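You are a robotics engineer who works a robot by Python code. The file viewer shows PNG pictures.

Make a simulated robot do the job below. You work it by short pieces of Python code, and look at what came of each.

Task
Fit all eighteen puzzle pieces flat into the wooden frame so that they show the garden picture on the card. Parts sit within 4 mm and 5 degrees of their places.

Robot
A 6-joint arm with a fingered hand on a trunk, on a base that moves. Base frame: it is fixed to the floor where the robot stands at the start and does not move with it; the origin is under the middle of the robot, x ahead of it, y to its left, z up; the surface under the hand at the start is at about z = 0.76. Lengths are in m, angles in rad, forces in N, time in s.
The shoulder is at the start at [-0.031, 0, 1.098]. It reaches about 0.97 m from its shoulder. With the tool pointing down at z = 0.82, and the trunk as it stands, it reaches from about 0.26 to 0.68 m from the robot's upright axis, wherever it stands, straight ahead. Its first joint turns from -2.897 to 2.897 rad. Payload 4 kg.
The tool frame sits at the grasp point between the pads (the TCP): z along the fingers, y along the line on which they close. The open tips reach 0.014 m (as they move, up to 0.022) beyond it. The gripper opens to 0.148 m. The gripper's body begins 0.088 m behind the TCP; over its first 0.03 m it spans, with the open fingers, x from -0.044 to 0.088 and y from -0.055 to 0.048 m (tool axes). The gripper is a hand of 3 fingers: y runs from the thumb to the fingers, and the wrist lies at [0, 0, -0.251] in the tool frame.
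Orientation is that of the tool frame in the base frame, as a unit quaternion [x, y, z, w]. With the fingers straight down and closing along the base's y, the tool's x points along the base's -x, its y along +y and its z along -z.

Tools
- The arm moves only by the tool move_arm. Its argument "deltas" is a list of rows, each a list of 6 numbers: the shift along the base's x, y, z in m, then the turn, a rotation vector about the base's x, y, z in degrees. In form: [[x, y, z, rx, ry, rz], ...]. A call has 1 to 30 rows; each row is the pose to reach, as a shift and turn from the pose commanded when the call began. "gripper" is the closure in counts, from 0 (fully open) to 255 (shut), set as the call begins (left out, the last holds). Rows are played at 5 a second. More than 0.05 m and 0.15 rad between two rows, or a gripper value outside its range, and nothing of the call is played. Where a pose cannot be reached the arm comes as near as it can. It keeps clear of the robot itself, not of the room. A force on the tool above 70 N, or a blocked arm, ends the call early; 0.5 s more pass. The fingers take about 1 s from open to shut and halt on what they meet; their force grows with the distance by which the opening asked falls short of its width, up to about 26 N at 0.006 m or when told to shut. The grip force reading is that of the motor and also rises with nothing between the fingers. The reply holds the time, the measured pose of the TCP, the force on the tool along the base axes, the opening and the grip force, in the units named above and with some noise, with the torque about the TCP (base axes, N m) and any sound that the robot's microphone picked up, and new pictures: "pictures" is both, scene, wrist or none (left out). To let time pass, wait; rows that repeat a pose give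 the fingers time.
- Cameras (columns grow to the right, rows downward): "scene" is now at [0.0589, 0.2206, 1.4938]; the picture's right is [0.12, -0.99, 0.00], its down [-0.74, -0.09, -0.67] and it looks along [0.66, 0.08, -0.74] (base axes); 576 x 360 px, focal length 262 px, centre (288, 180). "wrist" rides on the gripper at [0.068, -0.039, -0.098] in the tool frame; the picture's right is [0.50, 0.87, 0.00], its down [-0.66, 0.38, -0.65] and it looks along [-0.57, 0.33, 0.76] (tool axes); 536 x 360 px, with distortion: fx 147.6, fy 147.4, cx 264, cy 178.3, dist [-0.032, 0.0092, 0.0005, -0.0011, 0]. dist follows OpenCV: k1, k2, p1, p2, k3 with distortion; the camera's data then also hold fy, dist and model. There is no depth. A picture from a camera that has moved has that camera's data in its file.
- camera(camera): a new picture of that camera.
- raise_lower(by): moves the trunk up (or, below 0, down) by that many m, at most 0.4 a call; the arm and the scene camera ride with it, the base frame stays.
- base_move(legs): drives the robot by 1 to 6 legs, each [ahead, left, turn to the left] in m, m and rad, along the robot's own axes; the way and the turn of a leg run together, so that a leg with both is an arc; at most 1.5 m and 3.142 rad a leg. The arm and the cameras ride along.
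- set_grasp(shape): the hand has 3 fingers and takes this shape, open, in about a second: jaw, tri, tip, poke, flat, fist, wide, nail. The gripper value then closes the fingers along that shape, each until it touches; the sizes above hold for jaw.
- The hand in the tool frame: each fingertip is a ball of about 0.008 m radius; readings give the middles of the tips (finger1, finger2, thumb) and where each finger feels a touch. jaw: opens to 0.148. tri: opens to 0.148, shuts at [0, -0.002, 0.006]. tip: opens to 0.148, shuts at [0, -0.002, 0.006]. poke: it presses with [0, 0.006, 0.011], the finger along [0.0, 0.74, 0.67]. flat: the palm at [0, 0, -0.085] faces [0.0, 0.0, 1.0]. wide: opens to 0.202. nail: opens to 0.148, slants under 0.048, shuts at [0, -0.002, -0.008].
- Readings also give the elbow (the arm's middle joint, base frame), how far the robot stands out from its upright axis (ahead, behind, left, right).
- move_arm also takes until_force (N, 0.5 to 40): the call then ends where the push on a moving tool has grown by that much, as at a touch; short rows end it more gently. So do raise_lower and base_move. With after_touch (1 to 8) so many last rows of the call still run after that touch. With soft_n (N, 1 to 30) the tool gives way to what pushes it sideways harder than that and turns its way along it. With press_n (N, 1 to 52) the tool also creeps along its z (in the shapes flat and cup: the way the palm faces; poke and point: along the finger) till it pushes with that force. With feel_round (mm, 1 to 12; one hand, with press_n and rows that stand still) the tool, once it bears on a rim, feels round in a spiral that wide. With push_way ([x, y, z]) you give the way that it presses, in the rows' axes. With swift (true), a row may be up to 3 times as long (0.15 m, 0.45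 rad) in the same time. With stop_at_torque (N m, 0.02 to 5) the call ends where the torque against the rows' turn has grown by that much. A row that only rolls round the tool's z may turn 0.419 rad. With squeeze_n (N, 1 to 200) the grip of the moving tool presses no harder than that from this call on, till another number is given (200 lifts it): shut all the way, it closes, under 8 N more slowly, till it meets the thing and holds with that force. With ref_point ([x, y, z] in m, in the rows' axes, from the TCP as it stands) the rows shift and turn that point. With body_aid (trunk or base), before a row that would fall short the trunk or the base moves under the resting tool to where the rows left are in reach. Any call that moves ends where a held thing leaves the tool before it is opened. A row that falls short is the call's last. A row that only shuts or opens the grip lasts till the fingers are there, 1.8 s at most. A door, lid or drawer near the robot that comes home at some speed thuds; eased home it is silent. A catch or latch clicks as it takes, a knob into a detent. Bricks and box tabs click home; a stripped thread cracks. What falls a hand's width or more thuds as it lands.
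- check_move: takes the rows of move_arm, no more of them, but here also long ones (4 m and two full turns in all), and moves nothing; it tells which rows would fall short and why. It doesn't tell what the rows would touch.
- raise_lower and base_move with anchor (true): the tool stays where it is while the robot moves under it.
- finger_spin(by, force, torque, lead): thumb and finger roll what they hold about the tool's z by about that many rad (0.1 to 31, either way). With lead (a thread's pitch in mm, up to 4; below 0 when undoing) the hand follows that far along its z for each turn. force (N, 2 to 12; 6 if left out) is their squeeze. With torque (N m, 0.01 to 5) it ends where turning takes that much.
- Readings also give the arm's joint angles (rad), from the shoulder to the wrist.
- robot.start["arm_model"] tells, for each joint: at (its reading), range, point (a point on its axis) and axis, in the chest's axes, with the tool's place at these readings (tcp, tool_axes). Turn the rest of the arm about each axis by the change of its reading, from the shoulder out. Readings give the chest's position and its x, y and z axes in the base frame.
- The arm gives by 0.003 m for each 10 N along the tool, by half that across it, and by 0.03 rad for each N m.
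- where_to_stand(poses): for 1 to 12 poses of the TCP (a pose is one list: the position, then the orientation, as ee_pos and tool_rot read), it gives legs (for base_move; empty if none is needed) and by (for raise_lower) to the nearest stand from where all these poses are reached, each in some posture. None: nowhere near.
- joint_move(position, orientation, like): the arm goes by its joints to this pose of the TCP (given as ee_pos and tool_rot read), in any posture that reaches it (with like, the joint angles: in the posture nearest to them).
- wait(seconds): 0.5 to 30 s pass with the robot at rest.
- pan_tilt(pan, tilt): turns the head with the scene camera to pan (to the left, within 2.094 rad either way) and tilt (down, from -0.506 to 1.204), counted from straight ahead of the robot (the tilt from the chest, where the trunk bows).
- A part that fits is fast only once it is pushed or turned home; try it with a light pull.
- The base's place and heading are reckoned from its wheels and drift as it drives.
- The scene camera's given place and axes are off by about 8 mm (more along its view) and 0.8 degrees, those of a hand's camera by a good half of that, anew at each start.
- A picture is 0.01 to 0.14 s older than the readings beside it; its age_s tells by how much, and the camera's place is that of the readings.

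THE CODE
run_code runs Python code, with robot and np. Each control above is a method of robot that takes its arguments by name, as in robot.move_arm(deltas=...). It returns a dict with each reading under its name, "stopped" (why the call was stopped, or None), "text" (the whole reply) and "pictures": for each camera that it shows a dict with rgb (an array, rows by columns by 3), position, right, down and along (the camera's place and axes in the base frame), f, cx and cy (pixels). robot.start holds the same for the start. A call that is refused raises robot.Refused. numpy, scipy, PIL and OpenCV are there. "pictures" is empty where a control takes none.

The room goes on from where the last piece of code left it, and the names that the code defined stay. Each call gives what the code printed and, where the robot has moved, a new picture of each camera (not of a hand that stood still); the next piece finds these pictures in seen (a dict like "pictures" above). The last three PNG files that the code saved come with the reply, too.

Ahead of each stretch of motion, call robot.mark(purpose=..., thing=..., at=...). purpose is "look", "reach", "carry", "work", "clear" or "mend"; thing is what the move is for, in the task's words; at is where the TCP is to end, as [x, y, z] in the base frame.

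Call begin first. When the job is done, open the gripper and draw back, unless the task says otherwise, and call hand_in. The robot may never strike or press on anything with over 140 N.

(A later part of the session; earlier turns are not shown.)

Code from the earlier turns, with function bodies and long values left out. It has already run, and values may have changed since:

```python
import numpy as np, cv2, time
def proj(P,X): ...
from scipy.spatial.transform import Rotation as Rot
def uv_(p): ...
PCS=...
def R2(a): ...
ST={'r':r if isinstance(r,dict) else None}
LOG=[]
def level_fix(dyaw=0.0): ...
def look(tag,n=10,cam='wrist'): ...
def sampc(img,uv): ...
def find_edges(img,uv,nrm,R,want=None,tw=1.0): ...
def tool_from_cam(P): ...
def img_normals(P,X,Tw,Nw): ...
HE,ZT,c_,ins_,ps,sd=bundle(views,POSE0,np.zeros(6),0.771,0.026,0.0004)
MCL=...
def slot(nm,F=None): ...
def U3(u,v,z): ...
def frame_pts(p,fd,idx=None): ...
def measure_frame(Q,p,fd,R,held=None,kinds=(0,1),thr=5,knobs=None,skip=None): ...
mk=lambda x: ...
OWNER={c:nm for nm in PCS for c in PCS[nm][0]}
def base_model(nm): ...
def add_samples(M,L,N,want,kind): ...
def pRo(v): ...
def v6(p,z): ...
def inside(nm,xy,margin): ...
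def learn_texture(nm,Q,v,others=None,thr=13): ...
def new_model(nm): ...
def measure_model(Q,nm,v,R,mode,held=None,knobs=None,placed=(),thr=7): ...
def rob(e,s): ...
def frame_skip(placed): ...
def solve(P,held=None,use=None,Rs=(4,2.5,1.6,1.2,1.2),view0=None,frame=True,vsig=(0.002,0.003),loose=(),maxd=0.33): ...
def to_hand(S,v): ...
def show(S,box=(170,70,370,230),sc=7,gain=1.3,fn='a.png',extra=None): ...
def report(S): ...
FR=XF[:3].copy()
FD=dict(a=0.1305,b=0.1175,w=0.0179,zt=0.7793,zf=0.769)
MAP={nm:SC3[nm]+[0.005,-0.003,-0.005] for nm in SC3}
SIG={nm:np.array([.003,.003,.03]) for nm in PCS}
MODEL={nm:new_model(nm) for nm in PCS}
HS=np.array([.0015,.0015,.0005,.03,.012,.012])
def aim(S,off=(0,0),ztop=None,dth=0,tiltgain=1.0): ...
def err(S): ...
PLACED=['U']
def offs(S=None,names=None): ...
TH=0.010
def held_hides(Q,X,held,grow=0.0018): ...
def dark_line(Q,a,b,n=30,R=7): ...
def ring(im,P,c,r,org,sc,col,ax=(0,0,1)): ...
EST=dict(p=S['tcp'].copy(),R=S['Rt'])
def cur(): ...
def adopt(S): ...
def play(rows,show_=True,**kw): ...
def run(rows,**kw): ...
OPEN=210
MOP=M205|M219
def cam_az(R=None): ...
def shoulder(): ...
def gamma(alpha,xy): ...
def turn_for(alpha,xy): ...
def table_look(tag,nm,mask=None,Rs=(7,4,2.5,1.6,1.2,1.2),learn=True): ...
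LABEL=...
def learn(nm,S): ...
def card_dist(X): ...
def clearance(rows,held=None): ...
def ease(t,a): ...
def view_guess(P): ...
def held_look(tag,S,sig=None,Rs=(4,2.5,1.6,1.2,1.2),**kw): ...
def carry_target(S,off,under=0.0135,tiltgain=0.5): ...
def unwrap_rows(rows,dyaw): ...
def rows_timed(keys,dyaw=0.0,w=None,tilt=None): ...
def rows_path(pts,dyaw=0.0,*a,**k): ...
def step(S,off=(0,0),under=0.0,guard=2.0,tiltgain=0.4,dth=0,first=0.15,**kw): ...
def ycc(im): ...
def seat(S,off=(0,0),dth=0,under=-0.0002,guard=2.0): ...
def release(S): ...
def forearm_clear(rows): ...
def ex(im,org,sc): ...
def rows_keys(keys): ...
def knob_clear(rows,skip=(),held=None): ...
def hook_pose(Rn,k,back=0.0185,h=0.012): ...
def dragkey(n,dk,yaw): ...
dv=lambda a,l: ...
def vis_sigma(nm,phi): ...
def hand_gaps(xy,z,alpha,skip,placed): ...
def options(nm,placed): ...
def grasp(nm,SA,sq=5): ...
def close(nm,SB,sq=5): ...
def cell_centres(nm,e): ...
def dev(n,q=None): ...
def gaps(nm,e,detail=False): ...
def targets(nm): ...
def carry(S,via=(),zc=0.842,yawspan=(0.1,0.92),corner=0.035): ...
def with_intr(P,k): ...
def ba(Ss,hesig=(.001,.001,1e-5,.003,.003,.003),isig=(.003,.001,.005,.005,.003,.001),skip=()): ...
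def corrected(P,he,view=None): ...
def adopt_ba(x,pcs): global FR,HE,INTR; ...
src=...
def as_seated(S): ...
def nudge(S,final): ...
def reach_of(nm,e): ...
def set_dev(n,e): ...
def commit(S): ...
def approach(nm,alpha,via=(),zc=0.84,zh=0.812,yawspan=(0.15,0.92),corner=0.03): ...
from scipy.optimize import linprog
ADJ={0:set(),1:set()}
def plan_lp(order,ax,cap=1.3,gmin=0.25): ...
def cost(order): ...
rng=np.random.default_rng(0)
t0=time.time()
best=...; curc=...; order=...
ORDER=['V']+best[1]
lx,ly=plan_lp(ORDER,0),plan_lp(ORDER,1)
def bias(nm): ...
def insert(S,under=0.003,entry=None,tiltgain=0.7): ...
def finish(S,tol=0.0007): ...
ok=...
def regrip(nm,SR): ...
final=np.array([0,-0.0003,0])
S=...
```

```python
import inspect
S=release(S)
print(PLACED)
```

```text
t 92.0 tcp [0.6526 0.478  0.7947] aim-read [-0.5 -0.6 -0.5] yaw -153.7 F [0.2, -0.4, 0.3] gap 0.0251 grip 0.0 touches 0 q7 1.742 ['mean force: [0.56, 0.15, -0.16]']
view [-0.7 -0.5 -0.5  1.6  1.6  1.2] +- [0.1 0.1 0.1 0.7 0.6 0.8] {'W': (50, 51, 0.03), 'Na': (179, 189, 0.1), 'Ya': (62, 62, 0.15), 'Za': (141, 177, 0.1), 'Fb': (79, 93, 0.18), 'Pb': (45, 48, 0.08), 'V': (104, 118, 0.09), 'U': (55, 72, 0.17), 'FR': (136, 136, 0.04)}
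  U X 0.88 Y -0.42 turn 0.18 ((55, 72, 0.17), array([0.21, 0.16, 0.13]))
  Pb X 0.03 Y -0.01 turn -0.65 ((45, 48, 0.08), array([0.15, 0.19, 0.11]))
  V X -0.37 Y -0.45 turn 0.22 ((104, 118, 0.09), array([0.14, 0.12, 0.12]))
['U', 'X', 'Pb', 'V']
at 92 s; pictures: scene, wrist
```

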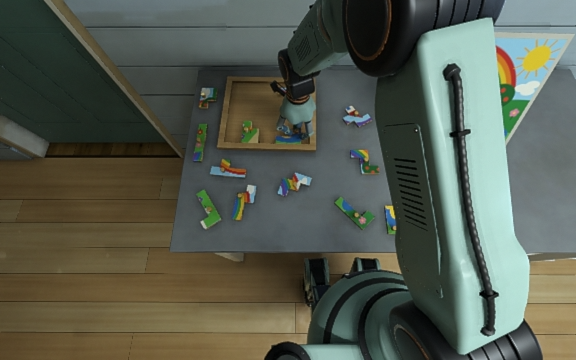

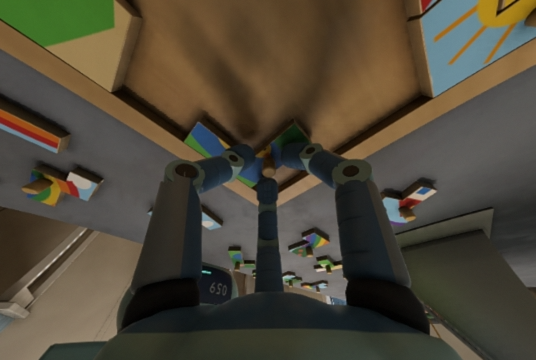

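```python
G=[['.']*10 for _ in range(9)]
for nm in PCS:
    for (r_,c_) in PCS[nm][0]: G[r_][c_]=nm+('*' if (r_,c_)==PCS[nm][1] else '')
print('\n'.join(' '.join('%-4s'%g for g in row) for row in G))
print(FR,FD); print(ST['r']['text'])
print({n:(uv_(MAP[n]).round(3).tolist(),round(float(np.degrees(MAP[n][2])),1)) for n in MAP})
```

```text
W    Na   Na   Ya   Ya   Ya*  Ya   X    U    U   
W    W*   Na*  Na   Na   Ya   X    X*   X    U*  
Fa   W    W    Fb   Fb   Za   Za   X    U    U   
Fa   Fa*  Fa   Yb   Fb*  Fb   Za*  Pa   Pa*  Pa  
I    Fa   Yb   Yb*  Fb   Zb   Za   Za   Pa   Pa  
I    La   La   Yb   T    Zb   Zb*  Zb   Lb   Lb  
I*   La*  Pb   Yb   T    T*   T    Zb   V    Lb* 
I    La   Pb*  Pb   T    Nb*  Nb   Nb   V*   Lb  
I    La   Pb   Pb   Nb   Nb   V    V    V    Lb  
[ 0.71381172  0.57960018 -1.39224312] {'a': 0.1305, 'b': 0.1175, 'w': 0.018, 'zt': np.float64(0.7787280285065945), 'zf': np.float64(0.7688137831264567)}
clock: 92.0
ee_pos: [0.6517, 0.4779, 0.7947]
tool_rot: [0.974, 0.227, -0.013, 0.003]
ft_force: [0.2, -0.4, 0.3]
mean force: [0.56, 0.15, -0.16]
wrist_torque: [0.04, -0.02, -0.01]
finger_gap: 0.0251
grip_force: 0.0
shape: jaw
fingertips: [[0.018, 0.0106, 0.0059], [-0.0183, 0.0098, 0.0056], [0.0001, -0.0204, 0.0064]]
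joint angles: [-0.349, 0.719, 0.0, 1.691, -0.086, 0.614, 1.742]
elbow: [0.4749, 0.3508, 1.3135]
joints allow a turn about the tool's z of: [1.222, -4.712]
trunk travel left (down, up): [-0.25, 0.067]
robot x, y, heading: [0.2387, 0.2025, 0.214]
stands out: [0.548, 0.293, 0.334, 0.26]
chest position: [0.1801, 0.1885, 1.1029]
chest axes: [[0.9656, 0.2092, -0.1542], [-0.2117, 0.9773, 0.0], [0.1507, 0.0326, 0.988]]
head pan, tilt: [0.002, 1.199]
{'I': ([0.348, 0.619], 100.6), 'W': ([0.203, 0.332], 172.6), 'Na': ([0.169, 0.485], -175.1), 'Ya': ([0.249, 0.539], 96.2), 'X': ([0.53, 0.341], -79.9), 'Za': ([0.276, 0.125], -78.4), 'Pa': ([0.514, 0.624], 11.9), 'Fa': ([0.114, -0.161], 24.8), 'Fb': ([0.436, 0.136], 130.9), 'Yb': ([0.227, -0.197], -175.1), 'La': ([0.132, 0.562], 135.6), 'Pb': ([0.378, 0.478], -80.4), 'T': ([0.246, 0.001], 89.6), 'Zb': ([0.1, -0.035], -68.8), 'Lb': ([0.11, 0.17], 145.2), 'V': ([0.371, 0.322], -79.6), 'Nb': ([0.077, 0.072], 11.3), 'U': ([0.526, 0.288], -79.6)}
at 92 s; pictures: none, as the robot has not moved
```

```python
r_keep=ST['r']
hd=0.214; leg=[0.003,0.222,0.0]
dxy=R2(hd)@np.array(leg[:2])
fake=dict(r_keep); fake['chest position']=(np.array(r_keep['chest position'])+np.r_[dxy,0]).tolist()
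ST['r']=fake
sh=shoulder(); print('shoulder',sh,uv_(sh))
for n in ORDER[1:]:
    print(n,'pick %.3f slot %.3f'%(np.linalg.norm(MAP[n][:2]-sh[:2]),np.linalg.norm(slot(n)[:2]-sh[:2])))
p,R=cur(); print('cam az',np.degrees(cam_az()),'gamma',gamma(cam_az(),p[:2]+dxy), 'hand then',uv_(p[:2]+dxy))
def po(nm,placed=None,smax=9):
    for o in options(nm,PLACED if placed is None else placed):
        if o['sig']<smax: print({k_:round(float(v_),3) for k_,v_ in o.items()})
po('I')
ST['r']=r_keep
```

```text
shoulder [0.16485335 0.41234913 1.098274  ] [-0.11879867  0.36634986]
I pick 0.531 slot 0.550
Ya pick 0.406 slot 0.676
La pick 0.318 slot 0.542
Pa pick 0.683 slot 0.596
Na pick 0.311 slot 0.661
Fa pick 0.576 slot 0.617
Yb pick 0.660 slot 0.580
W pick 0.323 slot 0.667
Nb pick 0.353 slot 0.495
Lb pick 0.302 slot 0.520
Za pick 0.463 slot 0.597
Fb pick 0.601 slot 0.601
Zb pick 0.457 slot 0.545
T pick 0.516 slot 0.521
cam az 56.34291311102329 gamma 23.792705133617858 hand then [0.37529865 0.54524331]
{'al': -180.0, 'A1': 180.0, 'A2': -0.41, 'sig': 0.216, 'knob': 0.027, 'wall': 0.125}
{'al': -175.0, 'A1': 185.0, 'A2': 4.59, 'sig': 0.218, 'knob': 0.03, 'wall': 0.124}
{'al': -170.0, 'A1': 190.0, 'A2': 9.59, 'sig': 0.33, 'knob': 0.033, 'wall': 0.123}
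{'al': -165.0, 'A1': 195.0, 'A2': 14.59, 'sig': 0.221, 'knob': 0.034, 'wall': 0.123}
{'al': -160.0, 'A1': 200.0, 'A2': 19.59, 'sig': 0.226, 'knob': 0.032, 'wall': 0.124}
{'al': -155.0, 'A1': 205.0, 'A2': 24.59, 'sig': 0.237, 'knob': 0.029, 'wall': 0.125}
{'al': -150.0, 'A1': 210.0, 'A2': 29.59, 'sig': 0.25, 'knob': 0.026, 'wall': 0.127}
{'al': -145.0, 'A1': 215.0, 'A2': 34.59, 'sig': 0.261, 'knob': 0.023, 'wall': 0.13}
{'al': -140.0, 'A1': 220.0, 'A2': 39.59, 'sig': 0.262, 'knob': 0.02, 'wall': 0.133}
{'al': -135.0, 'A1': 225.0, 'A2': 44.59, 'sig': 0.307, 'knob': 0.017, 'wall': 0.136}
{'al': -130.0, 'A1': 230.0, 'A2': 49.59, 'sig': 0.324, 'knob': 0.014, 'wall': 0.141}
{'al': -125.0, 'A1': 235.0, 'A2': 54.59, 'sig': 0.362, 'knob': 0.012, 'wall': 0.145}
{'al': -120.0, 'A1': 240.0, 'A2': 59.59, 'sig': 0.402, 'knob': 0.01, 'wall': 0.151}
{'al': -115.0, 'A1': 245.0, 'A2': 64.59, 'sig': 0.484, 'knob': 0.009, 'wall': 0.156}
{'al': -110.0, 'A1': 250.0, 'A2': 69.59, 'sig': 0.634, 'knob': 0.008, 'wall': 0.16}
{'al': -105.0, 'A1': 255.0, 'A2': 74.59, 'sig': 0.689, 'knob': 0.008, 'wall': 0.16}
{'al': -100.0, 'A1': 260.0, 'A2': 79.59, 'sig': 0.719, 'knob': 0.008, 'wall': 0.16}
{'al': -95.0, 'A1': 265.0, 'A2': 84.59, 'sig': 0.601, 'knob': 0.009, 'wall': 0.161}
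{'al': -90.0, 'A1': 270.0, 'A2': 89.59, 'sig': 0.595, 'knob': 0.011, 'wall': 0.162}
{'al': -85.0, 'A1': 275.0, 'A2': 94.59, 'sig': 0.585, 'knob': 0.013, 'wall': 0.164}
{'al': -80.0, 'A1': 280.0, 'A2': 99.59, 'sig': 0.586, 'knob': 0.015, 'wall': 0.166}
{'al': -75.0, 'A1': 285.0, 'A2': 104.59, 'sig': 0.586, 'knob': 0.018, 'wall': 0.168}
{'al': -70.0, 'A1': 290.0, 'A2': 109.59, 'sig': 0.582, 'knob': 0.021, 'wall': 0.171}
{'al': -65.0, 'A1': 295.0, 'A2': 114.59, 'sig': 0.677, 'knob': 0.024, 'wall': 0.173}
{'al': -60.0, 'A1': 300.0, 'A2': 119.59, 'sig': 0.643, 'knob': 0.027, 'wall': 0.173}
{'al': -55.0, 'A1': 305.0, 'A2': 124.59, 'sig': 0.607, 'knob': 0.03, 'wall': 0.173}
{'al': -50.0, 'A1': 310.0, 'A2': 129.59, 'sig': 0.464, 'knob': 0.033, 'wall': 0.173}
{'al': -45.0, 'A1': 315.0, 'A2': 134.59, 'sig': 0.425, 'knob': 0.034, 'wall': 0.173}
{'al': -40.0, 'A1': 320.0, 'A2': 139.59, 'sig': 0.385, 'knob': 0.032, 'wall': 0.173}
{'al': 0.0, 'A1': 0.0, 'A2': 179.59, 'sig': 0.216, 'knob': 0.01, 'wall': 0.161}
{'al': 5.0, 'A1': 5.0, 'A2': 184.59, 'sig': 0.218, 'knob': 0.009, 'wall': 0.16}
{'al': 10.0, 'A1': 10.0, 'A2': 189.59, 'sig': 0.33, 'knob': 0.008, 'wall': 0.16}
{'al': 15.0, 'A1': 15.0, 'A2': 194.59, 'sig': 0.221, 'knob': 0.008, 'wall': 0.16}
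{'al': 20.0, 'A1': 20.0, 'A2': 199.59, 'sig': 0.226, 'knob': 0.008, 'wall': 0.16}
{'al': 25.0, 'A1': 25.0, 'A2': 204.59, 'sig': 0.237, 'knob': 0.009, 'wall': 0.161}
{'al': 30.0, 'A1': 30.0, 'A2': 209.59, 'sig': 0.25, 'knob': 0.011, 'wall': 0.162}
{'al': 35.0, 'A1': 35.0, 'A2': 214.59, 'sig': 0.261, 'knob': 0.013, 'wall': 0.164}
{'al': 40.0, 'A1': 40.0, 'A2': 219.59, 'sig': 0.262, 'knob': 0.015, 'wall': 0.166}
{'al': 45.0, 'A1': 45.0, 'A2': 224.59, 'sig': 0.307, 'knob': 0.018, 'wall': 0.168}
{'al': 50.0, 'A1': 50.0, 'A2': 229.59, 'sig': 0.324, 'knob': 0.021, 'wall': 0.171}
{'al': 55.0, 'A1': 55.0, 'A2': 234.59, 'sig': 0.362, 'knob': 0.024, 'wall': 0.173}
{'al': 60.0, 'A1': 60.0, 'A2': 239.59, 'sig': 0.402, 'knob': 0.027, 'wall': 0.173}
{'al': 65.0, 'A1': 65.0, 'A2': 244.59, 'sig': 0.484, 'knob': 0.03, 'wall': 0.173}
{'al': 70.0, 'A1': 70.0, 'A2': 249.59, 'sig': 0.634, 'knob': 0.033, 'wall': 0.173}
{'al': 75.0, 'A1': 75.0, 'A2': 254.59, 'sig': 0.689, 'knob': 0.034, 'wall': 0.173}
{'al': 80.0, 'A1': 80.0, 'A2': 259.59, 'sig': 0.719, 'knob': 0.032, 'wall': 0.173}
{'al': 85.0, 'A1': 85.0, 'A2': 264.59, 'sig': 0.601, 'knob': 0.029, 'wall': 0.173}
{'al': 90.0, 'A1': 90.0, 'A2': 269.59, 'sig': 0.595, 'knob': 0.026, 'wall': 0.173}
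{'al': 95.0, 'A1': 95.0, 'A2': 274.59, 'sig': 0.585, 'knob': 0.023, 'wall': 0.171}
{'al': 100.0, 'A1': 100.0, 'A2': 279.59, 'sig': 0.586, 'knob': 0.02, 'wall': 0.168}
{'al': 105.0, 'A1': 105.0, 'A2': 284.59, 'sig': 0.586, 'knob': 0.017, 'wall': 0.166}
{'al': 110.0, 'A1': 110.0, 'A2': 289.59, 'sig': 0.582, 'knob': 0.014, 'wall': 0.164}
{'al': 115.0, 'A1': 115.0, 'A2': 294.59, 'sig': 0.677, 'knob': 0.012, 'wall': 0.162}
{'al': 120.0, 'A1': 120.0, 'A2': 299.59, 'sig': 0.643, 'knob': 0.01, 'wall': 0.161}
{'al': 125.0, 'A1': 125.0, 'A2': 304.59, 'sig': 0.607, 'knob': 0.009, 'wall': 0.16}
{'al': 130.0, 'A1': 130.0, 'A2': 309.59, 'sig': 0.464, 'knob': 0.008, 'wall': 0.16}
{'al': 170.0, 'A1': 170.0, 'A2': -10.41, 'sig': 0.221, 'knob': 0.021, 'wall': 0.13}
{'al': 175.0, 'A1': 175.0, 'A2': -5.41, 'sig': 0.218, 'knob': 0.024, 'wall': 0.127}
at 92 s; pictures: none, as the robot has not moved
```

```python
p,R=cur(); kI=MAP['I'][:2]-dxy; dy=np.radians(22)-cam_az()
rows=rows_path([[p[0],p[1],0.845],[kI[0],kI[1],0.855]],dy,(0.2,1.0),level_fix(dy),vmax=0.04,wmax=0.14,corner=0.03,nmin=6)
w,c=clearance(rows); print(len(rows),w.min(),c.min(),knob_clear(rows).min())
robot.mark(purpose="reach",thing=LABEL['I'],at=[float(MAP['I'][0]),float(MAP['I'][1]),0.787])
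run(rows,gripper=OPEN)
r=robot.base_move(legs=[leg]); ST['r']=r; print(r['text'])
EST['p'],EST['R']=tool_from_cam(robot.camera(camera='wrist')['pictures']['wrist']); print(EST['p'],MAP['I'])
```

```text
7 0.17381662579043336 0.23892347965493482 0.004581613575430861
t 93.8 tcp [0.6109 0.5445 0.856 ] aim-read [-1.8 -0.7 -1. ] yaw 172.3 F [0.2, -0.3, -0.3] gap 0.0256 grip 0.0 touches 0 q7 2.519 
clock: 96.2
ee_pos: [0.5655, 0.7638, 0.8564]
tool_rot: [0.998, -0.068, -0.001, 0.004]
ft_force: [0.2, -0.6, 0.4]
wrist_torque: [-0.01, -0.02, 0.01]
finger_gap: 0.0256
grip_force: 0.0
shape: jaw
fingertips: [[0.0177, 0.0098, 0.0054], [-0.0183, 0.0098, 0.0056], [0.0001, -0.0204, 0.0064]]
joint angles: [-0.511, 0.613, 0.0, 1.693, -0.122, 0.712, 2.515]
elbow: [0.3891, 0.5854, 1.3442]
trunk travel left (down, up): [-0.25, 0.067]
robot x, y, heading: [0.1944, 0.421, 0.206]
stands out: [0.543, 0.293, 0.336, 0.26]
chest position: [0.1336, 0.4094, 1.103]
chest axes: [[0.9662, 0.2066, -0.154], [-0.2092, 0.9779, -0.001], [0.1504, 0.0332, 0.9881]]
head pan, tilt: [0.003, 1.199]
[0.56641417 0.76456019 0.85697459] [0.56489963 0.76142726 1.75649917]
at 96 s; pictures: scene, wrist
```

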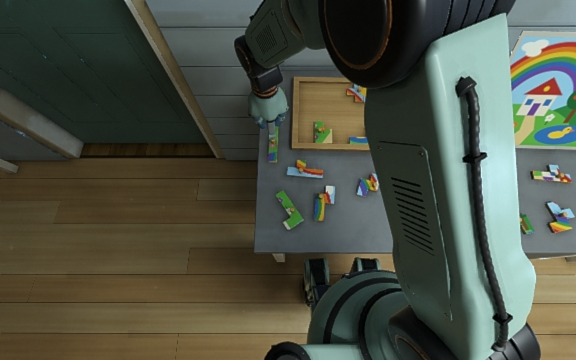

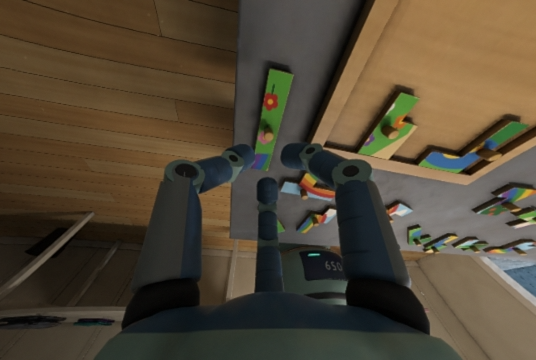

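```python
P=look('reg'); P['mask']=MOP; P['epoch']={n:int(n in PLACED) for n in PCS}
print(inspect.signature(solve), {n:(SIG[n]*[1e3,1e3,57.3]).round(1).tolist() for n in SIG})
S=solve(P,view0=np.zeros(6),Rs=(10,7,4,2.5,1.6,1.2,1.2),vsig=(0.005,0.01)); S['raw']=P; report(S); print(S.keys())
for n in S['pieces']: print(n,((S['pieces'][n]-MAP[n])*[1e3,1e3,57.3]).round(2),S['stat'].get(n))
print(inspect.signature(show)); show(S,(170,0,536,260),3)
```

```text
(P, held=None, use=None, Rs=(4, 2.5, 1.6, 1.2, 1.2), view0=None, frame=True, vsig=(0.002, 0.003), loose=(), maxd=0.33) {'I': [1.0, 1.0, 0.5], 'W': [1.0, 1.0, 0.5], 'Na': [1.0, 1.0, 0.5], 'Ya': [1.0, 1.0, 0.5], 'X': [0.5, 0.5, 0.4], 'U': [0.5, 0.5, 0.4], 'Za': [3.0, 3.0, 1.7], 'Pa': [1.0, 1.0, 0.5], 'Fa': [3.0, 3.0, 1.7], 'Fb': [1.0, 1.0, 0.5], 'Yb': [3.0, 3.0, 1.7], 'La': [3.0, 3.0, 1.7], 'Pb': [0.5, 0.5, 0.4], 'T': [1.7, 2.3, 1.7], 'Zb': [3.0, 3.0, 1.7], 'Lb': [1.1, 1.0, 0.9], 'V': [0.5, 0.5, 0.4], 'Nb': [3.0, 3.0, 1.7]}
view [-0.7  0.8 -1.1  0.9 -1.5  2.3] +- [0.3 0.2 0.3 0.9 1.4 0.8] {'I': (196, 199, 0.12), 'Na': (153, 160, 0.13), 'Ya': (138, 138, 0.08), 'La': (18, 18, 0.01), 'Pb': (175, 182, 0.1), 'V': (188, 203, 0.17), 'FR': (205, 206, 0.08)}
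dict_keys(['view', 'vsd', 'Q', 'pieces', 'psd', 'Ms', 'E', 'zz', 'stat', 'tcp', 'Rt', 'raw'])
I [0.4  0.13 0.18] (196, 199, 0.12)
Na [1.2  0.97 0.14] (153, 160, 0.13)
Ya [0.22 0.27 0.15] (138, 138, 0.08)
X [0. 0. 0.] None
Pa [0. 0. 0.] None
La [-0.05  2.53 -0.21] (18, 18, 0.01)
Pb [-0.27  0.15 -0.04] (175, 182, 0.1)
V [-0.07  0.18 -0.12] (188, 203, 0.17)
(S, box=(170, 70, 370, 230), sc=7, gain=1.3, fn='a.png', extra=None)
at 96 s; pictures: a.png
```

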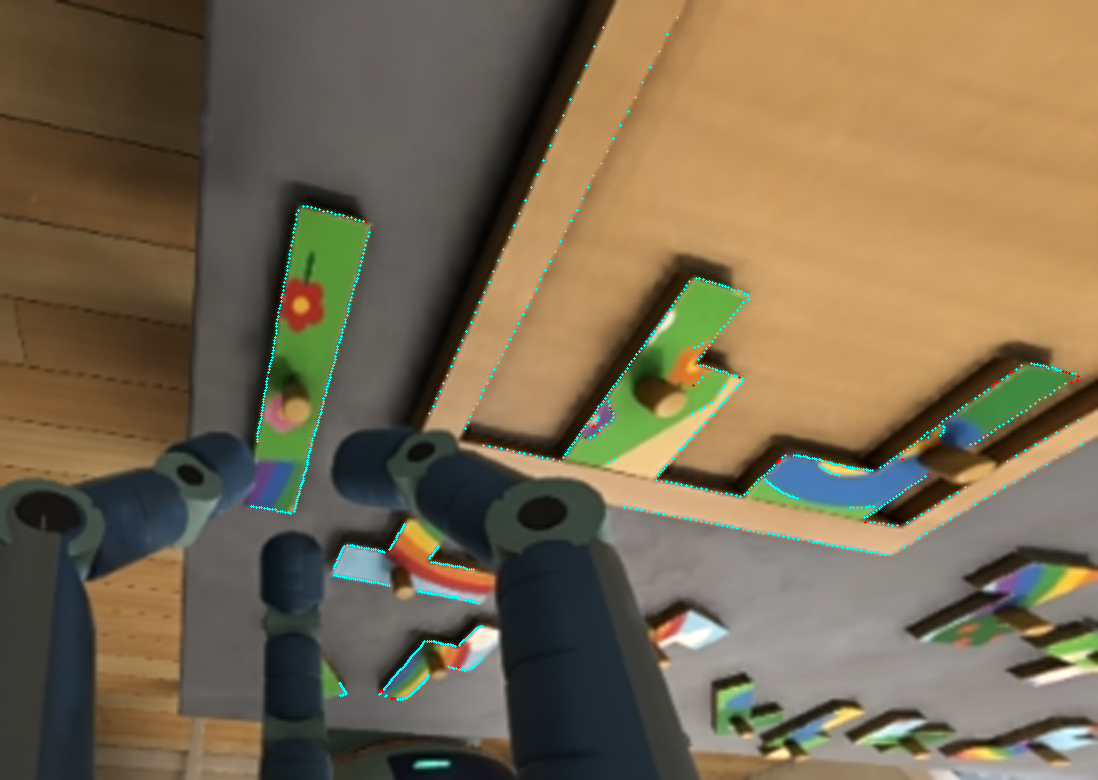

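```python
P['S']=S; commit(S); adopt(S); MAP['I']=S['pieces']['I'].copy(); SA=S
SG=grasp('I',SA); show(SG,(170,0,400,230),4)
```

```text
t 97.1 tcp [0.5638 0.76   0.7885] aim-read [ 1.1  1.5 -1.8] yaw 172.3 F [0.4, 0.1, -0.1] gap 0.0256 grip 0.0 touches 0 q7 2.529 
view [ 0.3  0.8 -0.4 -0.1  1.7  1.6] +- [0.2 0.2 0.2 0.8 1.2 1. ] {'I': (117, 146, 0.19), 'Na': (104, 116, 0.13), 'Ya': (141, 141, 0.11), 'La': (20, 20, 0.09), 'Pb': (157, 171, 0.17), 'V': (92, 102, 0.16), 'FR': (146, 146, 0.1)}
I at [0.5652 0.762 ] 100.7 knob in tool [ 0.8 -1.4 17.2]
learned 61 38
t 98.5 tcp [0.5637 0.76   0.7887] aim-read [ 0.4  0.8 -0.6] yaw 172.3 F [1.2, 0.6, -1.4] gap 0.0087 grip 4.9 touches 3 q7 2.529 ['mean force: [-0.11, 0.17, 0.16]']
view [ 0.5  0.7 -0.3 -0.4  2.5  1.3] +- [0.2 0.2 0.2 0.6 0.8 0.6] {'I': (152, 199, 0.14), 'Na': (97, 109, 0.13), 'Ya': (110, 110, 0.11), 'La': (19, 19, 0.01), 'Pb': (159, 172, 0.16), 'V': (96, 102, 0.14), 'FR': (156, 158, 0.09)}
held [ -1.24   0.36 -16.84] [-73.22  -0.45  -0.28] +- [0.1  0.1  0.24] [0.08 0.37 0.2 ] ins -0.06
at 99 s; pictures: scene, wrist, a.png
```

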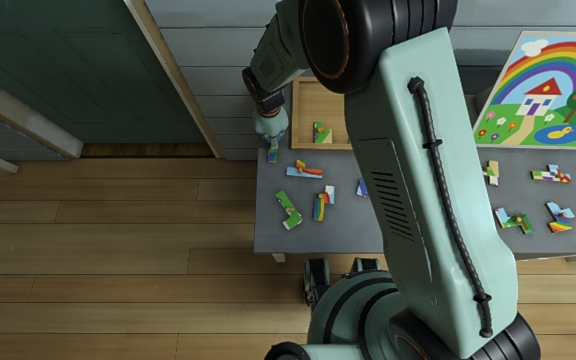

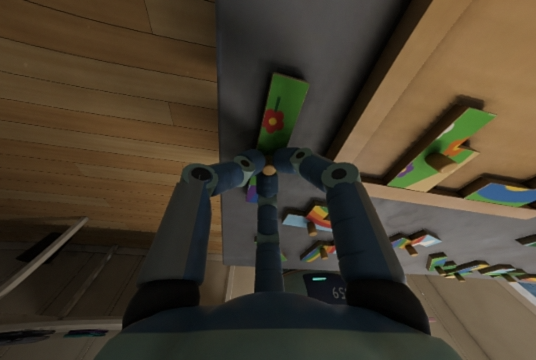

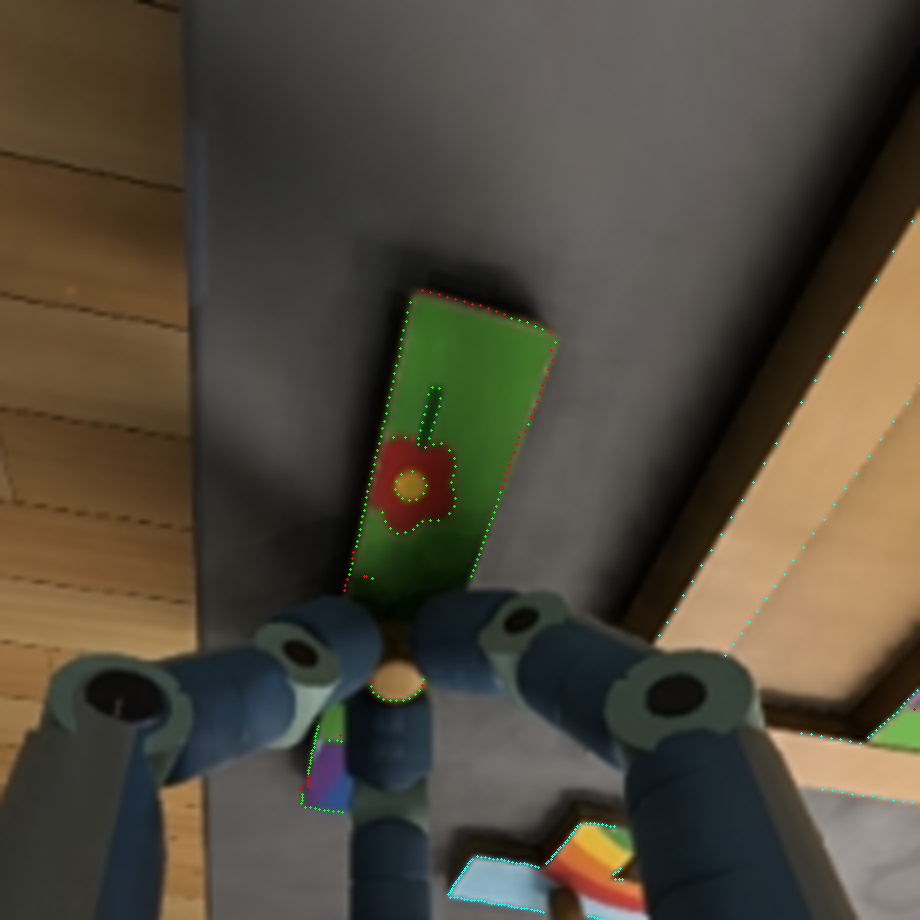

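```python
S=carry(SG); show(S,(150,0,400,230),4)
```

```text
I entry [ 0.6  0.6 -0. ] {'wall': 1.45} final [-0.5  0.  -0. ] {'wall': 0.35}
rows 31 turn 181 wall 0.158 card 0.426 forearm 0.499 knobs 0.0182
Traceback (most recent call last):
  File "code77", line 1, in <module>
    S=carry(SG); show(S,(150,0,400,230),4)
  File "code61", line 42, in carry
    run(rows); S=held_look(nm+'1',S); commit(S); offs(S,[n for n in PLACED if n in S['stat']]); print('gaps now',gaps(nm,S['err'],True)); return S
    ~~~^^^^^^
  File "code38", line 15, in run
    assert len(rows)<=30,len(rows)
           ^^^^^^^^^^^^^
AssertionError: 31
at 99 s; pictures: none, as the robot has not moved
```

```python
def body_clear(rows,S):
    p,R=cur(); nm=S['hname']; Rp,o=pRo(S['hw']); M=MODEL[nm]; Y=(M['L'][M['kind']==0][::3]-[0,0,TH])@Rp.T+o
    others=[n for n in MAP if n not in PLACED and n!=nm]
    O=np.concatenate([MAP[n][:2]+MODEL[n]['L'][MODEL[n]['kind']==0][::3,:2]@R2(MAP[n][2]).T for n in others]) if others else np.array([[9,9.]])
    rows=np.array(rows); rr=np.r_[np.zeros((1,6)),rows]; fine=np.concatenate([np.linspace(rr[i],rr[i+1],4)[1:] for i in range(len(rows))]); out=[]
    for l in fine:
        X=p+l[:3]+Rot.from_rotvec(np.radians(l[3:])).apply(Y-p); F=(X[:,:2]-FR[:2])@R2(FR[2])
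        df=np.linalg.norm(np.maximum(np.abs(F)-[FD['a']+FD['w'],FD['b']+FD['w']],0),axis=1); a1=np.hypot(df,np.maximum(X[:,2]-FD['zt'],0)).min()
        do=np.linalg.norm(X[:,None,:2]-O[None],axis=2).min(1); a2=np.hypot(do,np.maximum(X[:,2]-ZT,0)).min(); out.append(min(a1,a2))
    return np.array(out).reshape(-1,3).min(1)
def plan_rows(up,via,over,end,dy,tilt,yawspan,corner):
    rows=rows_path([up]+[list(v) for v in via]+[over,end],dy,yawspan,tilt,vmax=0.045,wmax=0.145,corner=corner,nmin=8)
    L=np.linalg.norm(np.diff(np.array([up]+[list(v) for v in via]+[over]),axis=0),axis=1)
    if len(rows)>L.sum()/0.034+9:   # the turn sets the pace: lift and sink briskly, spend the time up in the air
        nt=int(np.ceil(abs(dy)/0.146+1.5)); n=nt+4; p,R=cur(); up=np.array(up,float); over=np.array(over,float); end=np.array(end,float)
        way=[up]+[np.array(v,float) for v in via]+[over]; s=np.r_[0,np.cumsum(L)]/L.sum()
        keys=[(2,p+(up-p)*0.62),(4,up+(way[1]-up)*min(0.3,0.006/L[0]))]+[(4+(n-8)*s[i],way[i]) for i in range(1,len(way)-1)]+[(n-4,over+(way[-2]-over)*min(0.3,0.006/L[-1])),(n-2,end+(over-end)*0.55),(n,end)]
        try:
            r2=rows_timed(keys,dy,(2,n-2),tilt)
            if len(r2)<len(rows): rows=r2
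        except AssertionError as e: print('timed',e)
    return rows
def carry(S,via=(),zc=0.842,yawspan=(0.1,0.92),corner=0.035,entry=None,dry=False):
    nm=S['hname']
    if entry is None: entry,final=targets(nm)
    end,dy,tilt=carry_target(S,entry[:2]); p,R=cur()
    rows=plan_rows([p[0],p[1],zc],via,[end[0],end[1],zc+0.004],end,dy,tilt,yawspan,corner)
    w,c=clearance(rows,S); kc=knob_clear(rows,[nm],S); bc=body_clear(rows,S); print('rows',len(rows),'turn %.0f'%np.degrees(dy),'wall %.3f card %.3f forearm %.3f knobs %.4f'%(w.min(),c.min(),forearm_clear(rows).min(),kc.min()),'body',(bc*1e3).round().astype(int))
    if dry: return rows
    assert w.min()>0.008 and c.min()>0.02 and kc.min()>0.002 and bc[:-2].min()>0.005,(w.round(3),c.round(3),kc.round(3))
    robot.mark(purpose="carry",thing=LABEL[nm],at=[float(end[0]),float(end[1]),0.795])
    run(rows); S=held_look(nm+'1',S); commit(S); offs(S,[n for n in PLACED if n in S['stat']]); print('gaps now',gaps(nm,S['err'],True)); return S
rows=carry(SG,dry=True); print(np.round(rows,3))
```

```text
I entry [ 0.6  0.6 -0. ] {'wall': 1.45} final [-0.5  0.  -0. ] {'wall': 0.35}
rows 28 turn 181 wall 0.159 card 0.426 forearm 0.499 knobs 0.0182 body [39 40 47 50 45 41 38 38 39 39 39 39 39 40 40 40 40 40 40 40 40 40 40 40 34 24 11  3]
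[[  0.      0.      0.013   0.      0.      0.   ]
 [  0.      0.      0.033   0.      0.      0.   ]
 [  0.002  -0.001   0.047   0.001   0.002   2.683]
 [  0.004  -0.004   0.054   0.005   0.009  10.061]
 [  0.007  -0.007   0.054   0.01    0.015  18.11 ]
 [  0.01   -0.01    0.055   0.015   0.021  26.159]
 [  0.013  -0.013   0.055   0.022   0.026  34.208]
 [  0.017  -0.016   0.055   0.03    0.031  42.257]
 [  0.02   -0.019   0.056   0.038   0.034  50.306]
 [  0.024  -0.023   0.056   0.048   0.037  58.355]
 [  0.028  -0.027   0.056   0.058   0.039  66.403]
 [  0.032  -0.03    0.056   0.069   0.039  74.452]
 [  0.036  -0.034   0.057   0.081   0.039  82.501]
 [  0.04   -0.038   0.057   0.093   0.037  90.55 ]
 [  0.044  -0.042   0.057   0.106   0.034  98.599]
 [  0.048  -0.046   0.057   0.119   0.029 106.648]
 [  0.052  -0.05    0.057   0.133   0.023 114.697]
 [  0.056  -0.053   0.057   0.148   0.015 122.746]
 [  0.059  -0.057   0.057   0.163   0.005 130.795]
 [  0.063  -0.06    0.057   0.178  -0.007 138.843]
 [  0.066  -0.064   0.057   0.194  -0.022 146.892]
 [  0.07   -0.067   0.057   0.21   -0.039 154.941]
 [  0.073  -0.07    0.057   0.225  -0.058 162.99 ]
 [  0.075  -0.072   0.057   0.241  -0.081 171.039]
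 [  0.078  -0.075   0.051   0.255  -0.104 178.417]
 [  0.08   -0.076   0.041   0.261  -0.113 181.1  ]
 [  0.08   -0.076   0.029   0.261  -0.113 181.1  ]
 [  0.08   -0.076   0.021   0.261  -0.113 181.1  ]]
at 99 s; pictures: none, as the robot has not moved
```

```python
S=carry(SG); show(S,(150,0,400,230),4)
```

```text
I entry [ 0.6  0.6 -0. ] {'wall': 1.45} final [-0.5  0.  -0. ] {'wall': 0.35}
rows 28 turn 181 wall 0.159 card 0.426 forearm 0.499 knobs 0.0182 body [39 40 47 50 45 41 38 38 39 39 39 39 39 40 40 40 40 40 40 40 40 40 40 40 34 24 11  3]
t 104.5 tcp [0.6441 0.6823 0.8088] aim-read [-0.3  2.1  0.3] yaw -6.8 F [0.0, 0.2, -0.9] gap 0.0087 grip 5.1 touches 3 q7 -0.894 
view [ 0.1  1.5 -0.8 -1.3  1.3  2.7] +- [0.1 0.1 0.1 0.6 0.7 0.4] {'I': (154, 199, 0.2), 'X': (112, 153, 0.19), 'Pa': (85, 129, 0.24), 'Pb': (155, 182, 0.14), 'V': (73, 110, 0.22), 'U': (95, 121, 0.15), 'FR': (209, 209, 0.08)}
held [ -1.77   0.48 -16.38] [-71.45  -0.3    0.06] +- [0.12 0.11 0.29] [0.08 0.53 0.24] ins -0.17
I off its place: X 1.08 Y 0.46 mm, turn 1.70 deg, underside 12.82 mm over the floor, tilt 0.01 0.07 deg
  U X 0.70 Y -0.45 turn 0.31 ((95, 121, 0.15), array([0.18, 0.18, 0.22]))
  X X -0.30 Y 0.83 turn -0.05 ((112, 153, 0.19), array([0.22, 0.16, 0.21]))
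  Pb X -0.20 Y -0.57 turn -0.44 ((155, 182, 0.14), array([0.1 , 0.12, 0.1 ]))
  V X -0.14 Y -0.60 turn 0.17 ((73, 110, 0.22), array([0.14, 0.16, 0.13]))
gaps now {'wall': 0.01}
at 105 s; pictures: scene, wrist, a.png
```

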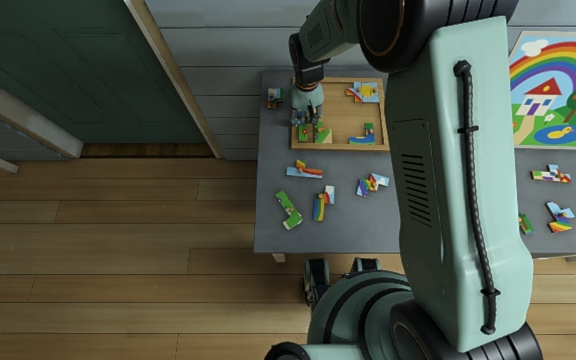

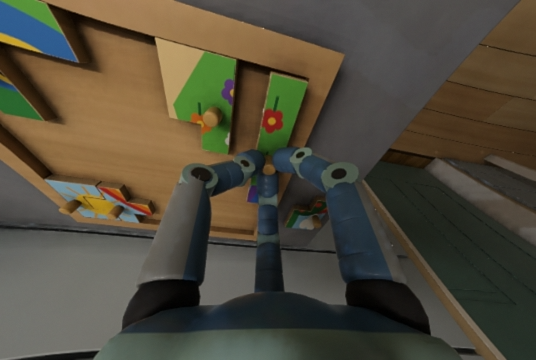

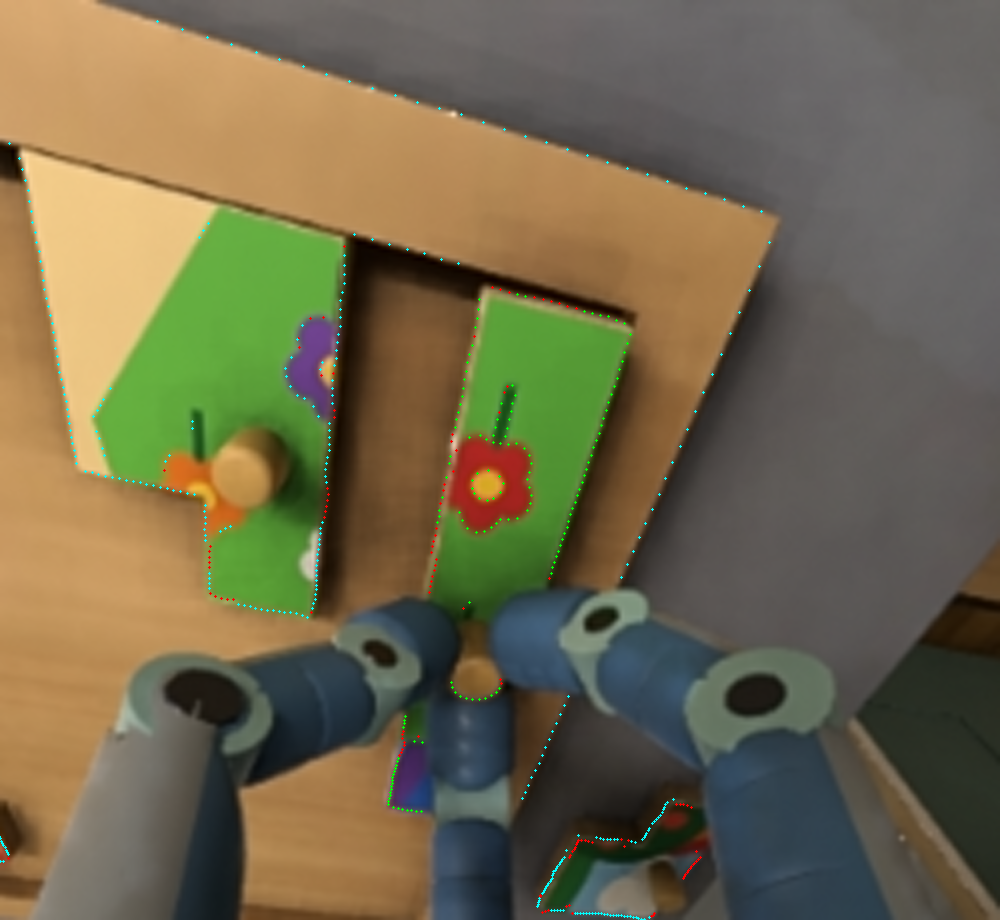

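```python
show(S,(250,60,320,130),14)
print(S['E'].keys() if hasattr(S['E'],'keys') else type(S['E'])); M=MODEL['I']; print({k_:(v_.shape if hasattr(v_,'shape') else v_) for k_,v_ in M.items()}); print(np.unique(M['kind'],return_counts=True))
Rp,o=pRo(S['hw']); print('camera in piece axes',(S['Q']['position']-o)@Rp)
```

```text
<class 'list'>
{'L': (351, 3), 'N': (351, 3), 'T': (351, 3), 'want': (351, 3), 'kind': (351,), 'nb': (351,)}
(array([0, 1, 2]), array([228,  99,  24]))
camera in piece axes [ 0.01934546 -0.07420601  0.11399983]
at 105 s; pictures: a.png
```

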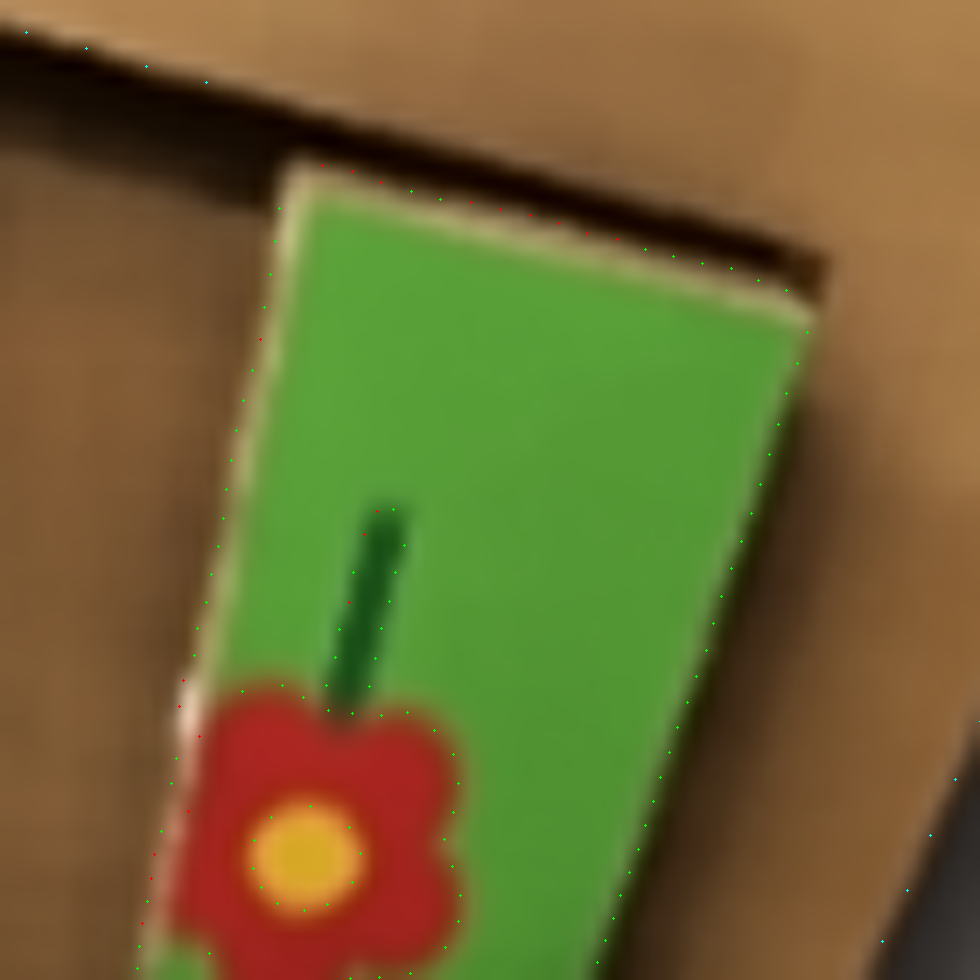

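```python
print(src[:src.find('def new_model')][:200])
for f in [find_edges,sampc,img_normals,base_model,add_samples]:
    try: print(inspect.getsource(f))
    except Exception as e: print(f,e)
# mean colour profiles across the edges of the held piece
def profiles(S,nm,v,sel,span=4):
    Q=S['Q']; M=MODEL[nm]; Rp,o=pRo(v); X=M['L']@Rp.T+o; uv,nr,sc=img_normals(Q,X,M['T']@Rp.T,M['N']@Rp.T); i=np.nonzero(sel(M)&(M['kind']==0))[0]
    w=((proj(Q,X[i]-TH*Rp[:,2])-uv[i])*nr[i]).sum(1); ts=np.arange(-span,span+.1,.5)
    print('n',len(i),'band px %.2f'%w.mean(),'px/mm %.2f'%(sc[i].mean()/1e3))
    for t in ts: print('%5.1f'%t,sampc(Q['rgb'],uv[i]+nr[i]*t).mean(0).round().astype(int))
profiles(S,'I',S['hw'],lambda M:(M['L'][:,1]<-0.064)&(np.abs(M['L'][:,0])<0.009))
profiles(S,'I',S['hw'],lambda M:(M['L'][:,0]>0.012)&(M['L'][:,1]<-0.045)&(M['L'][:,1]>-0.06))
profiles(S,'I',S['hw'],lambda M:(M['L'][:,0]<-0.012)&(M['L'][:,1]<-0.035)&(M['L'][:,1]>-0.055))
```

```text
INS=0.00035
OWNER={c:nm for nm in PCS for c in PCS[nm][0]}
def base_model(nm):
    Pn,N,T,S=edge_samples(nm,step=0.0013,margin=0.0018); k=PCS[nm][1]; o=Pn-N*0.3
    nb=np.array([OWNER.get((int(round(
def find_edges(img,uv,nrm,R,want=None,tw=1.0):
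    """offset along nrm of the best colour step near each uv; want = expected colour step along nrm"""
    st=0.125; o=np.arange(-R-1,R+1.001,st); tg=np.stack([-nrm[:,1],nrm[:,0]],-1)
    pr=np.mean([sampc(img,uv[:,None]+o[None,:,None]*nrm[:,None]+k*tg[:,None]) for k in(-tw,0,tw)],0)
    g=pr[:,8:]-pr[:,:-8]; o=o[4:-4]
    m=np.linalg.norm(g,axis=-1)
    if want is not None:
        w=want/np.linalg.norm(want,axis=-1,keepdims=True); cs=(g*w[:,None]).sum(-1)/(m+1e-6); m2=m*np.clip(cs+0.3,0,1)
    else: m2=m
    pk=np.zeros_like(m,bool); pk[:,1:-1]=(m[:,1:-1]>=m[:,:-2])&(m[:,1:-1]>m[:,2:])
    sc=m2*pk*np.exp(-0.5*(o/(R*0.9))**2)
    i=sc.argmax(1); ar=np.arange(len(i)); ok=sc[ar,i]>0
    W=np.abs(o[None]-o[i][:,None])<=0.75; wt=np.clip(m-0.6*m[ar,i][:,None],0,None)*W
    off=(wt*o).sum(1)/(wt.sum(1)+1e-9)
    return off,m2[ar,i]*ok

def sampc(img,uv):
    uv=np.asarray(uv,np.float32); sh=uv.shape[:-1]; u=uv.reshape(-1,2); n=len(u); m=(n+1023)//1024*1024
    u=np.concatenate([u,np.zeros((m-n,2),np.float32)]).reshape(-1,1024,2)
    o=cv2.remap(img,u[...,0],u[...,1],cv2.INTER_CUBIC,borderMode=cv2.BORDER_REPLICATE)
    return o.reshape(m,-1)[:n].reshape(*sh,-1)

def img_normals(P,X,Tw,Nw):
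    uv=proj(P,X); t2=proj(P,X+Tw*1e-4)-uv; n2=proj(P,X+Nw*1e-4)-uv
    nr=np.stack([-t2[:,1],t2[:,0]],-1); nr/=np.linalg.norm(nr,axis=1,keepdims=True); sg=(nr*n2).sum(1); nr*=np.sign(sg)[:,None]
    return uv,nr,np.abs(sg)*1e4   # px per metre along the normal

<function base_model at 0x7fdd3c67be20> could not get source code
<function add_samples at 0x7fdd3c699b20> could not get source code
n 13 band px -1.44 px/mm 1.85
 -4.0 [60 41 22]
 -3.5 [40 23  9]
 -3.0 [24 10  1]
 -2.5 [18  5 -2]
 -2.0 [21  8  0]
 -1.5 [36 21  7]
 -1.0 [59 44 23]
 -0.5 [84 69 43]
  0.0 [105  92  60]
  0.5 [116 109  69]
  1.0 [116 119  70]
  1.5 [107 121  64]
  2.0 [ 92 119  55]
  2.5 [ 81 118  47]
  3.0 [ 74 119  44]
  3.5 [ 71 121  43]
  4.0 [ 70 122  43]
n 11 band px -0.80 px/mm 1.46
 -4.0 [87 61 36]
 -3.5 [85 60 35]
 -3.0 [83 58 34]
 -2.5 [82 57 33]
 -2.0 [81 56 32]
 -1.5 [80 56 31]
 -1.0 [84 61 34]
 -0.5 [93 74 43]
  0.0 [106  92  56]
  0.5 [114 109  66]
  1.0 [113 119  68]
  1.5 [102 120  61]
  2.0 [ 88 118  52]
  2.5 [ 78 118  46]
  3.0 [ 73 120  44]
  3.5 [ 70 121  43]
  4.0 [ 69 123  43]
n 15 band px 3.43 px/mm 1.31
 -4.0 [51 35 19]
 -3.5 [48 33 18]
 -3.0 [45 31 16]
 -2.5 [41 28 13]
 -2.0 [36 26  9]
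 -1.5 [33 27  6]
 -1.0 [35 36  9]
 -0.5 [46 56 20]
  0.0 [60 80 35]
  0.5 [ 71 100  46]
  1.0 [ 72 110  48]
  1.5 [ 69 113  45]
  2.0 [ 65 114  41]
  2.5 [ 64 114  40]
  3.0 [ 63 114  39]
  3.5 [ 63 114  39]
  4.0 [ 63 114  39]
at 105 s; pictures: none, as the robot has not moved
```

```python
from scipy.special import erf
_mm_old=measure_model
W1=np.array([110,78,43.]); W2=np.array([140,115,78.])
def chroma_edge(img,uv,nr):
    ts=np.arange(-3.5,3.51,0.25); tg=np.stack([-nr[:,1],nr[:,0]],-1); off=np.zeros(len(uv))
    for it in range(3):
        c=uv+off[:,None]*nr; pr=np.mean([sampc(img,c[:,None]+ts[None,:,None]*nr[:,None]+k_*tg[:,None]) for k_ in(-.8,0,.8)],0)
        ci=pr[:,ts>=2.7].mean(1); co=pr[:,ts<=-2.7].mean(1)
        Cv=np.outer(W1,W1)+np.outer(W2,W2)+co[:,:,None]*co[:,None,:]*0.5+49*np.eye(3)
        q=np.linalg.solve(Cv,ci[...,None])[...,0]; q/=(q*(ci-co)).sum(1)[:,None]+1e-9
        s=((pr-co[:,None])*q[:,None]).sum(-1); w=np.abs(ts)<=2.5
        d=-(np.clip(s[:,w],-.1,1.1)-.5).sum(1)*0.25; off=np.clip(off+d,-2.2,2.2)
    res=np.sqrt(((s-0.5*(1+erf(ts/1.45)))**2).mean(1)); leak=np.maximum(np.abs(q@W1),np.abs(q@W2))
    return off,(res<0.09)&(np.linalg.norm(q,axis=1)<1/22)&(leak<0.25)&(np.abs(d)<0.25)&(np.abs(off)<2.1)
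def measure_model(Q,nm,v,R,mode,held=None,knobs=None,placed=(),thr=7):
    i,tg,nr=_mm_old(Q,nm,v,R,mode,held,knobs,placed,thr)
    if len(i)==0 or not CHROMA: return i,tg,nr
    M=MODEL[nm]; Rp,o=pRo(v); X=M['L'][i]@Rp.T+o; uv=proj(Q,X); band=-((proj(Q,X-TH*Rp[:,2])-uv)*nr).sum(1)
    thin=(M['kind'][i]==0)&(band>0.1)&(band<3.2)&(R<2)
    if thin.any():
        off,ok=chroma_edge(Q['rgb'],uv[thin],nr[thin]); tg=tg.copy(); tg[thin]=uv[thin]+off[:,None]*nr[thin]; keep=np.ones(len(i),bool); keep[np.nonzero(thin)[0][~ok]]=False
        return i[keep],tg[keep],nr[keep]
    return i,tg,nr
def resolve(P,**kw):
    S0=P['S']; keep=list(PLACED); PLACED[:]=[n for n in PCS if P['epoch'][n]]
    try: return solve(P,held=(S0['hname'],S0['held'],HS) if 'held' in S0 else None,view0=S0['view'],Rs=(1.6,1.6,1.2,1.2),**kw)
    finally: PLACED[:]=keep
def edge_stats(S):
    out={}
    for m,e in zip(S['Ms'],S['E']):
        if m[0]=='frame': continue
        nm=m[1]; M=MODEL[nm]; i=m[3]; v=S['hw'] if m[0]=='held' else v6(S['pieces'][nm],S['zz'][nm]); Rp,o=pRo(v); X=M['L'][i]@Rp.T+o; Q=S['Q']
        uv,nr,sc=img_normals(Q,X,M['T'][i]@Rp.T,M['N'][i]@Rp.T); band=-((proj(Q,X-TH*Rp[:,2])-uv)*nr).sum(1); d=((m[4]-uv)*nr).sum(1)/sc*1e3; k0=(M['kind'][i]==0)&(sc>700)
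        out[nm]=[(int(k_.sum()),round(float(np.median(d[k_])),2)) if k_.sum()>4 else None for k_ in (k0&(band<0.1),k0&(band>0.1)&(band<3.2),k0&(band>3.2))]
    return out
for CHROMA in (False,True):
    S2=resolve(S['raw']); report(S2); err(S2); print(edge_stats(S2))
print([P.get('tag') for P in LOG])
```

```text
view [ 0.1  1.5 -0.8 -1.3  1.2  2.7] +- [0.1 0.1 0.1 0.6 0.7 0.4] {'I': (156, 199, 0.19), 'X': (113, 153, 0.19), 'Pa': (84, 127, 0.24), 'Pb': (154, 182, 0.14), 'V': (75, 110, 0.22), 'U': (95, 121, 0.15), 'FR': (209, 209, 0.08)}
held [ -1.91   0.38 -16.07] [-71.43  -0.23   0.21] +- [0.11 0.11 0.28] [0.08 0.52 0.23] ins -0.13
I off its place: X 1.13 Y 0.30 mm, turn 1.72 deg, underside 13.11 mm over the floor, tilt 0.10 0.21 deg
{'I': [(36, -0.07), (87, -0.14), None], 'X': [None, None, None], 'Pa': [None, None, None], 'Pb': [(88, 0.01), (57, 0.07), None], 'V': [(44, 0.14), None, (41, -0.06)], 'U': [None, None, None]}
view [ 0.1  1.4 -0.7 -1.1  1.6  2.6] +- [0.1 0.1 0.1 0.6 0.7 0.4] {'I': (159, 184, 0.12), 'X': (112, 153, 0.19), 'Pa': (85, 120, 0.2), 'Pb': (118, 168, 0.2), 'V': (76, 110, 0.22), 'U': (95, 120, 0.15), 'FR': (211, 211, 0.08)}
held [ -1.3    0.69 -16.75] [-72.09   0.46  -0.13] +- [0.1  0.1  0.26] [0.07 0.48 0.22] ins 0.31
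I off its place: X 1.07 Y 0.99 mm, turn 1.06 deg, underside 12.53 mm over the floor, tilt 0.76 -0.18 deg
{'I': [(35, 0.26), (72, 0.35), None], 'X': [None, None, None], 'Pa': [None, None, None], 'Pb': [(88, 0.03), (43, 0.47), None], 'V': [(44, 0.14), None, (41, -0.06)], 'U': [None, None, None]}
['start', 'U1', 'U2', 'U3', 'U3b', 'U3c', 'U4', 'U5', 'U6', 'U7', 'U8', 'U9', 'U10', 'U11', 'U12', 'U13', 'Xh', 'Xg', 'Xc', 'X1', 'X2', 'X3', 'X4', 'Xr', 'Pbh0', 'Pbh1', 'Pbd', 'Pbd2', 'Pbe', 'Pbf', 'Pbi', 'Pbj', 'Pbk', 'Pbl', 'Pbm', 'Pbh', 'Pbg', 'Pbc', 'Pb1', 'Pb2', 'Pb3', 'Pbn', 'Pbr', 'Vh', 'Vg', 'Vc', 'V1', 'V2', 'V3', 'Vn', 'Vr', 'Vrc', 'Vn', 'Vr', 'reg', 'Ig', 'Ic', 'I1']
at 105 s; pictures: none, as the robot has not moved
```

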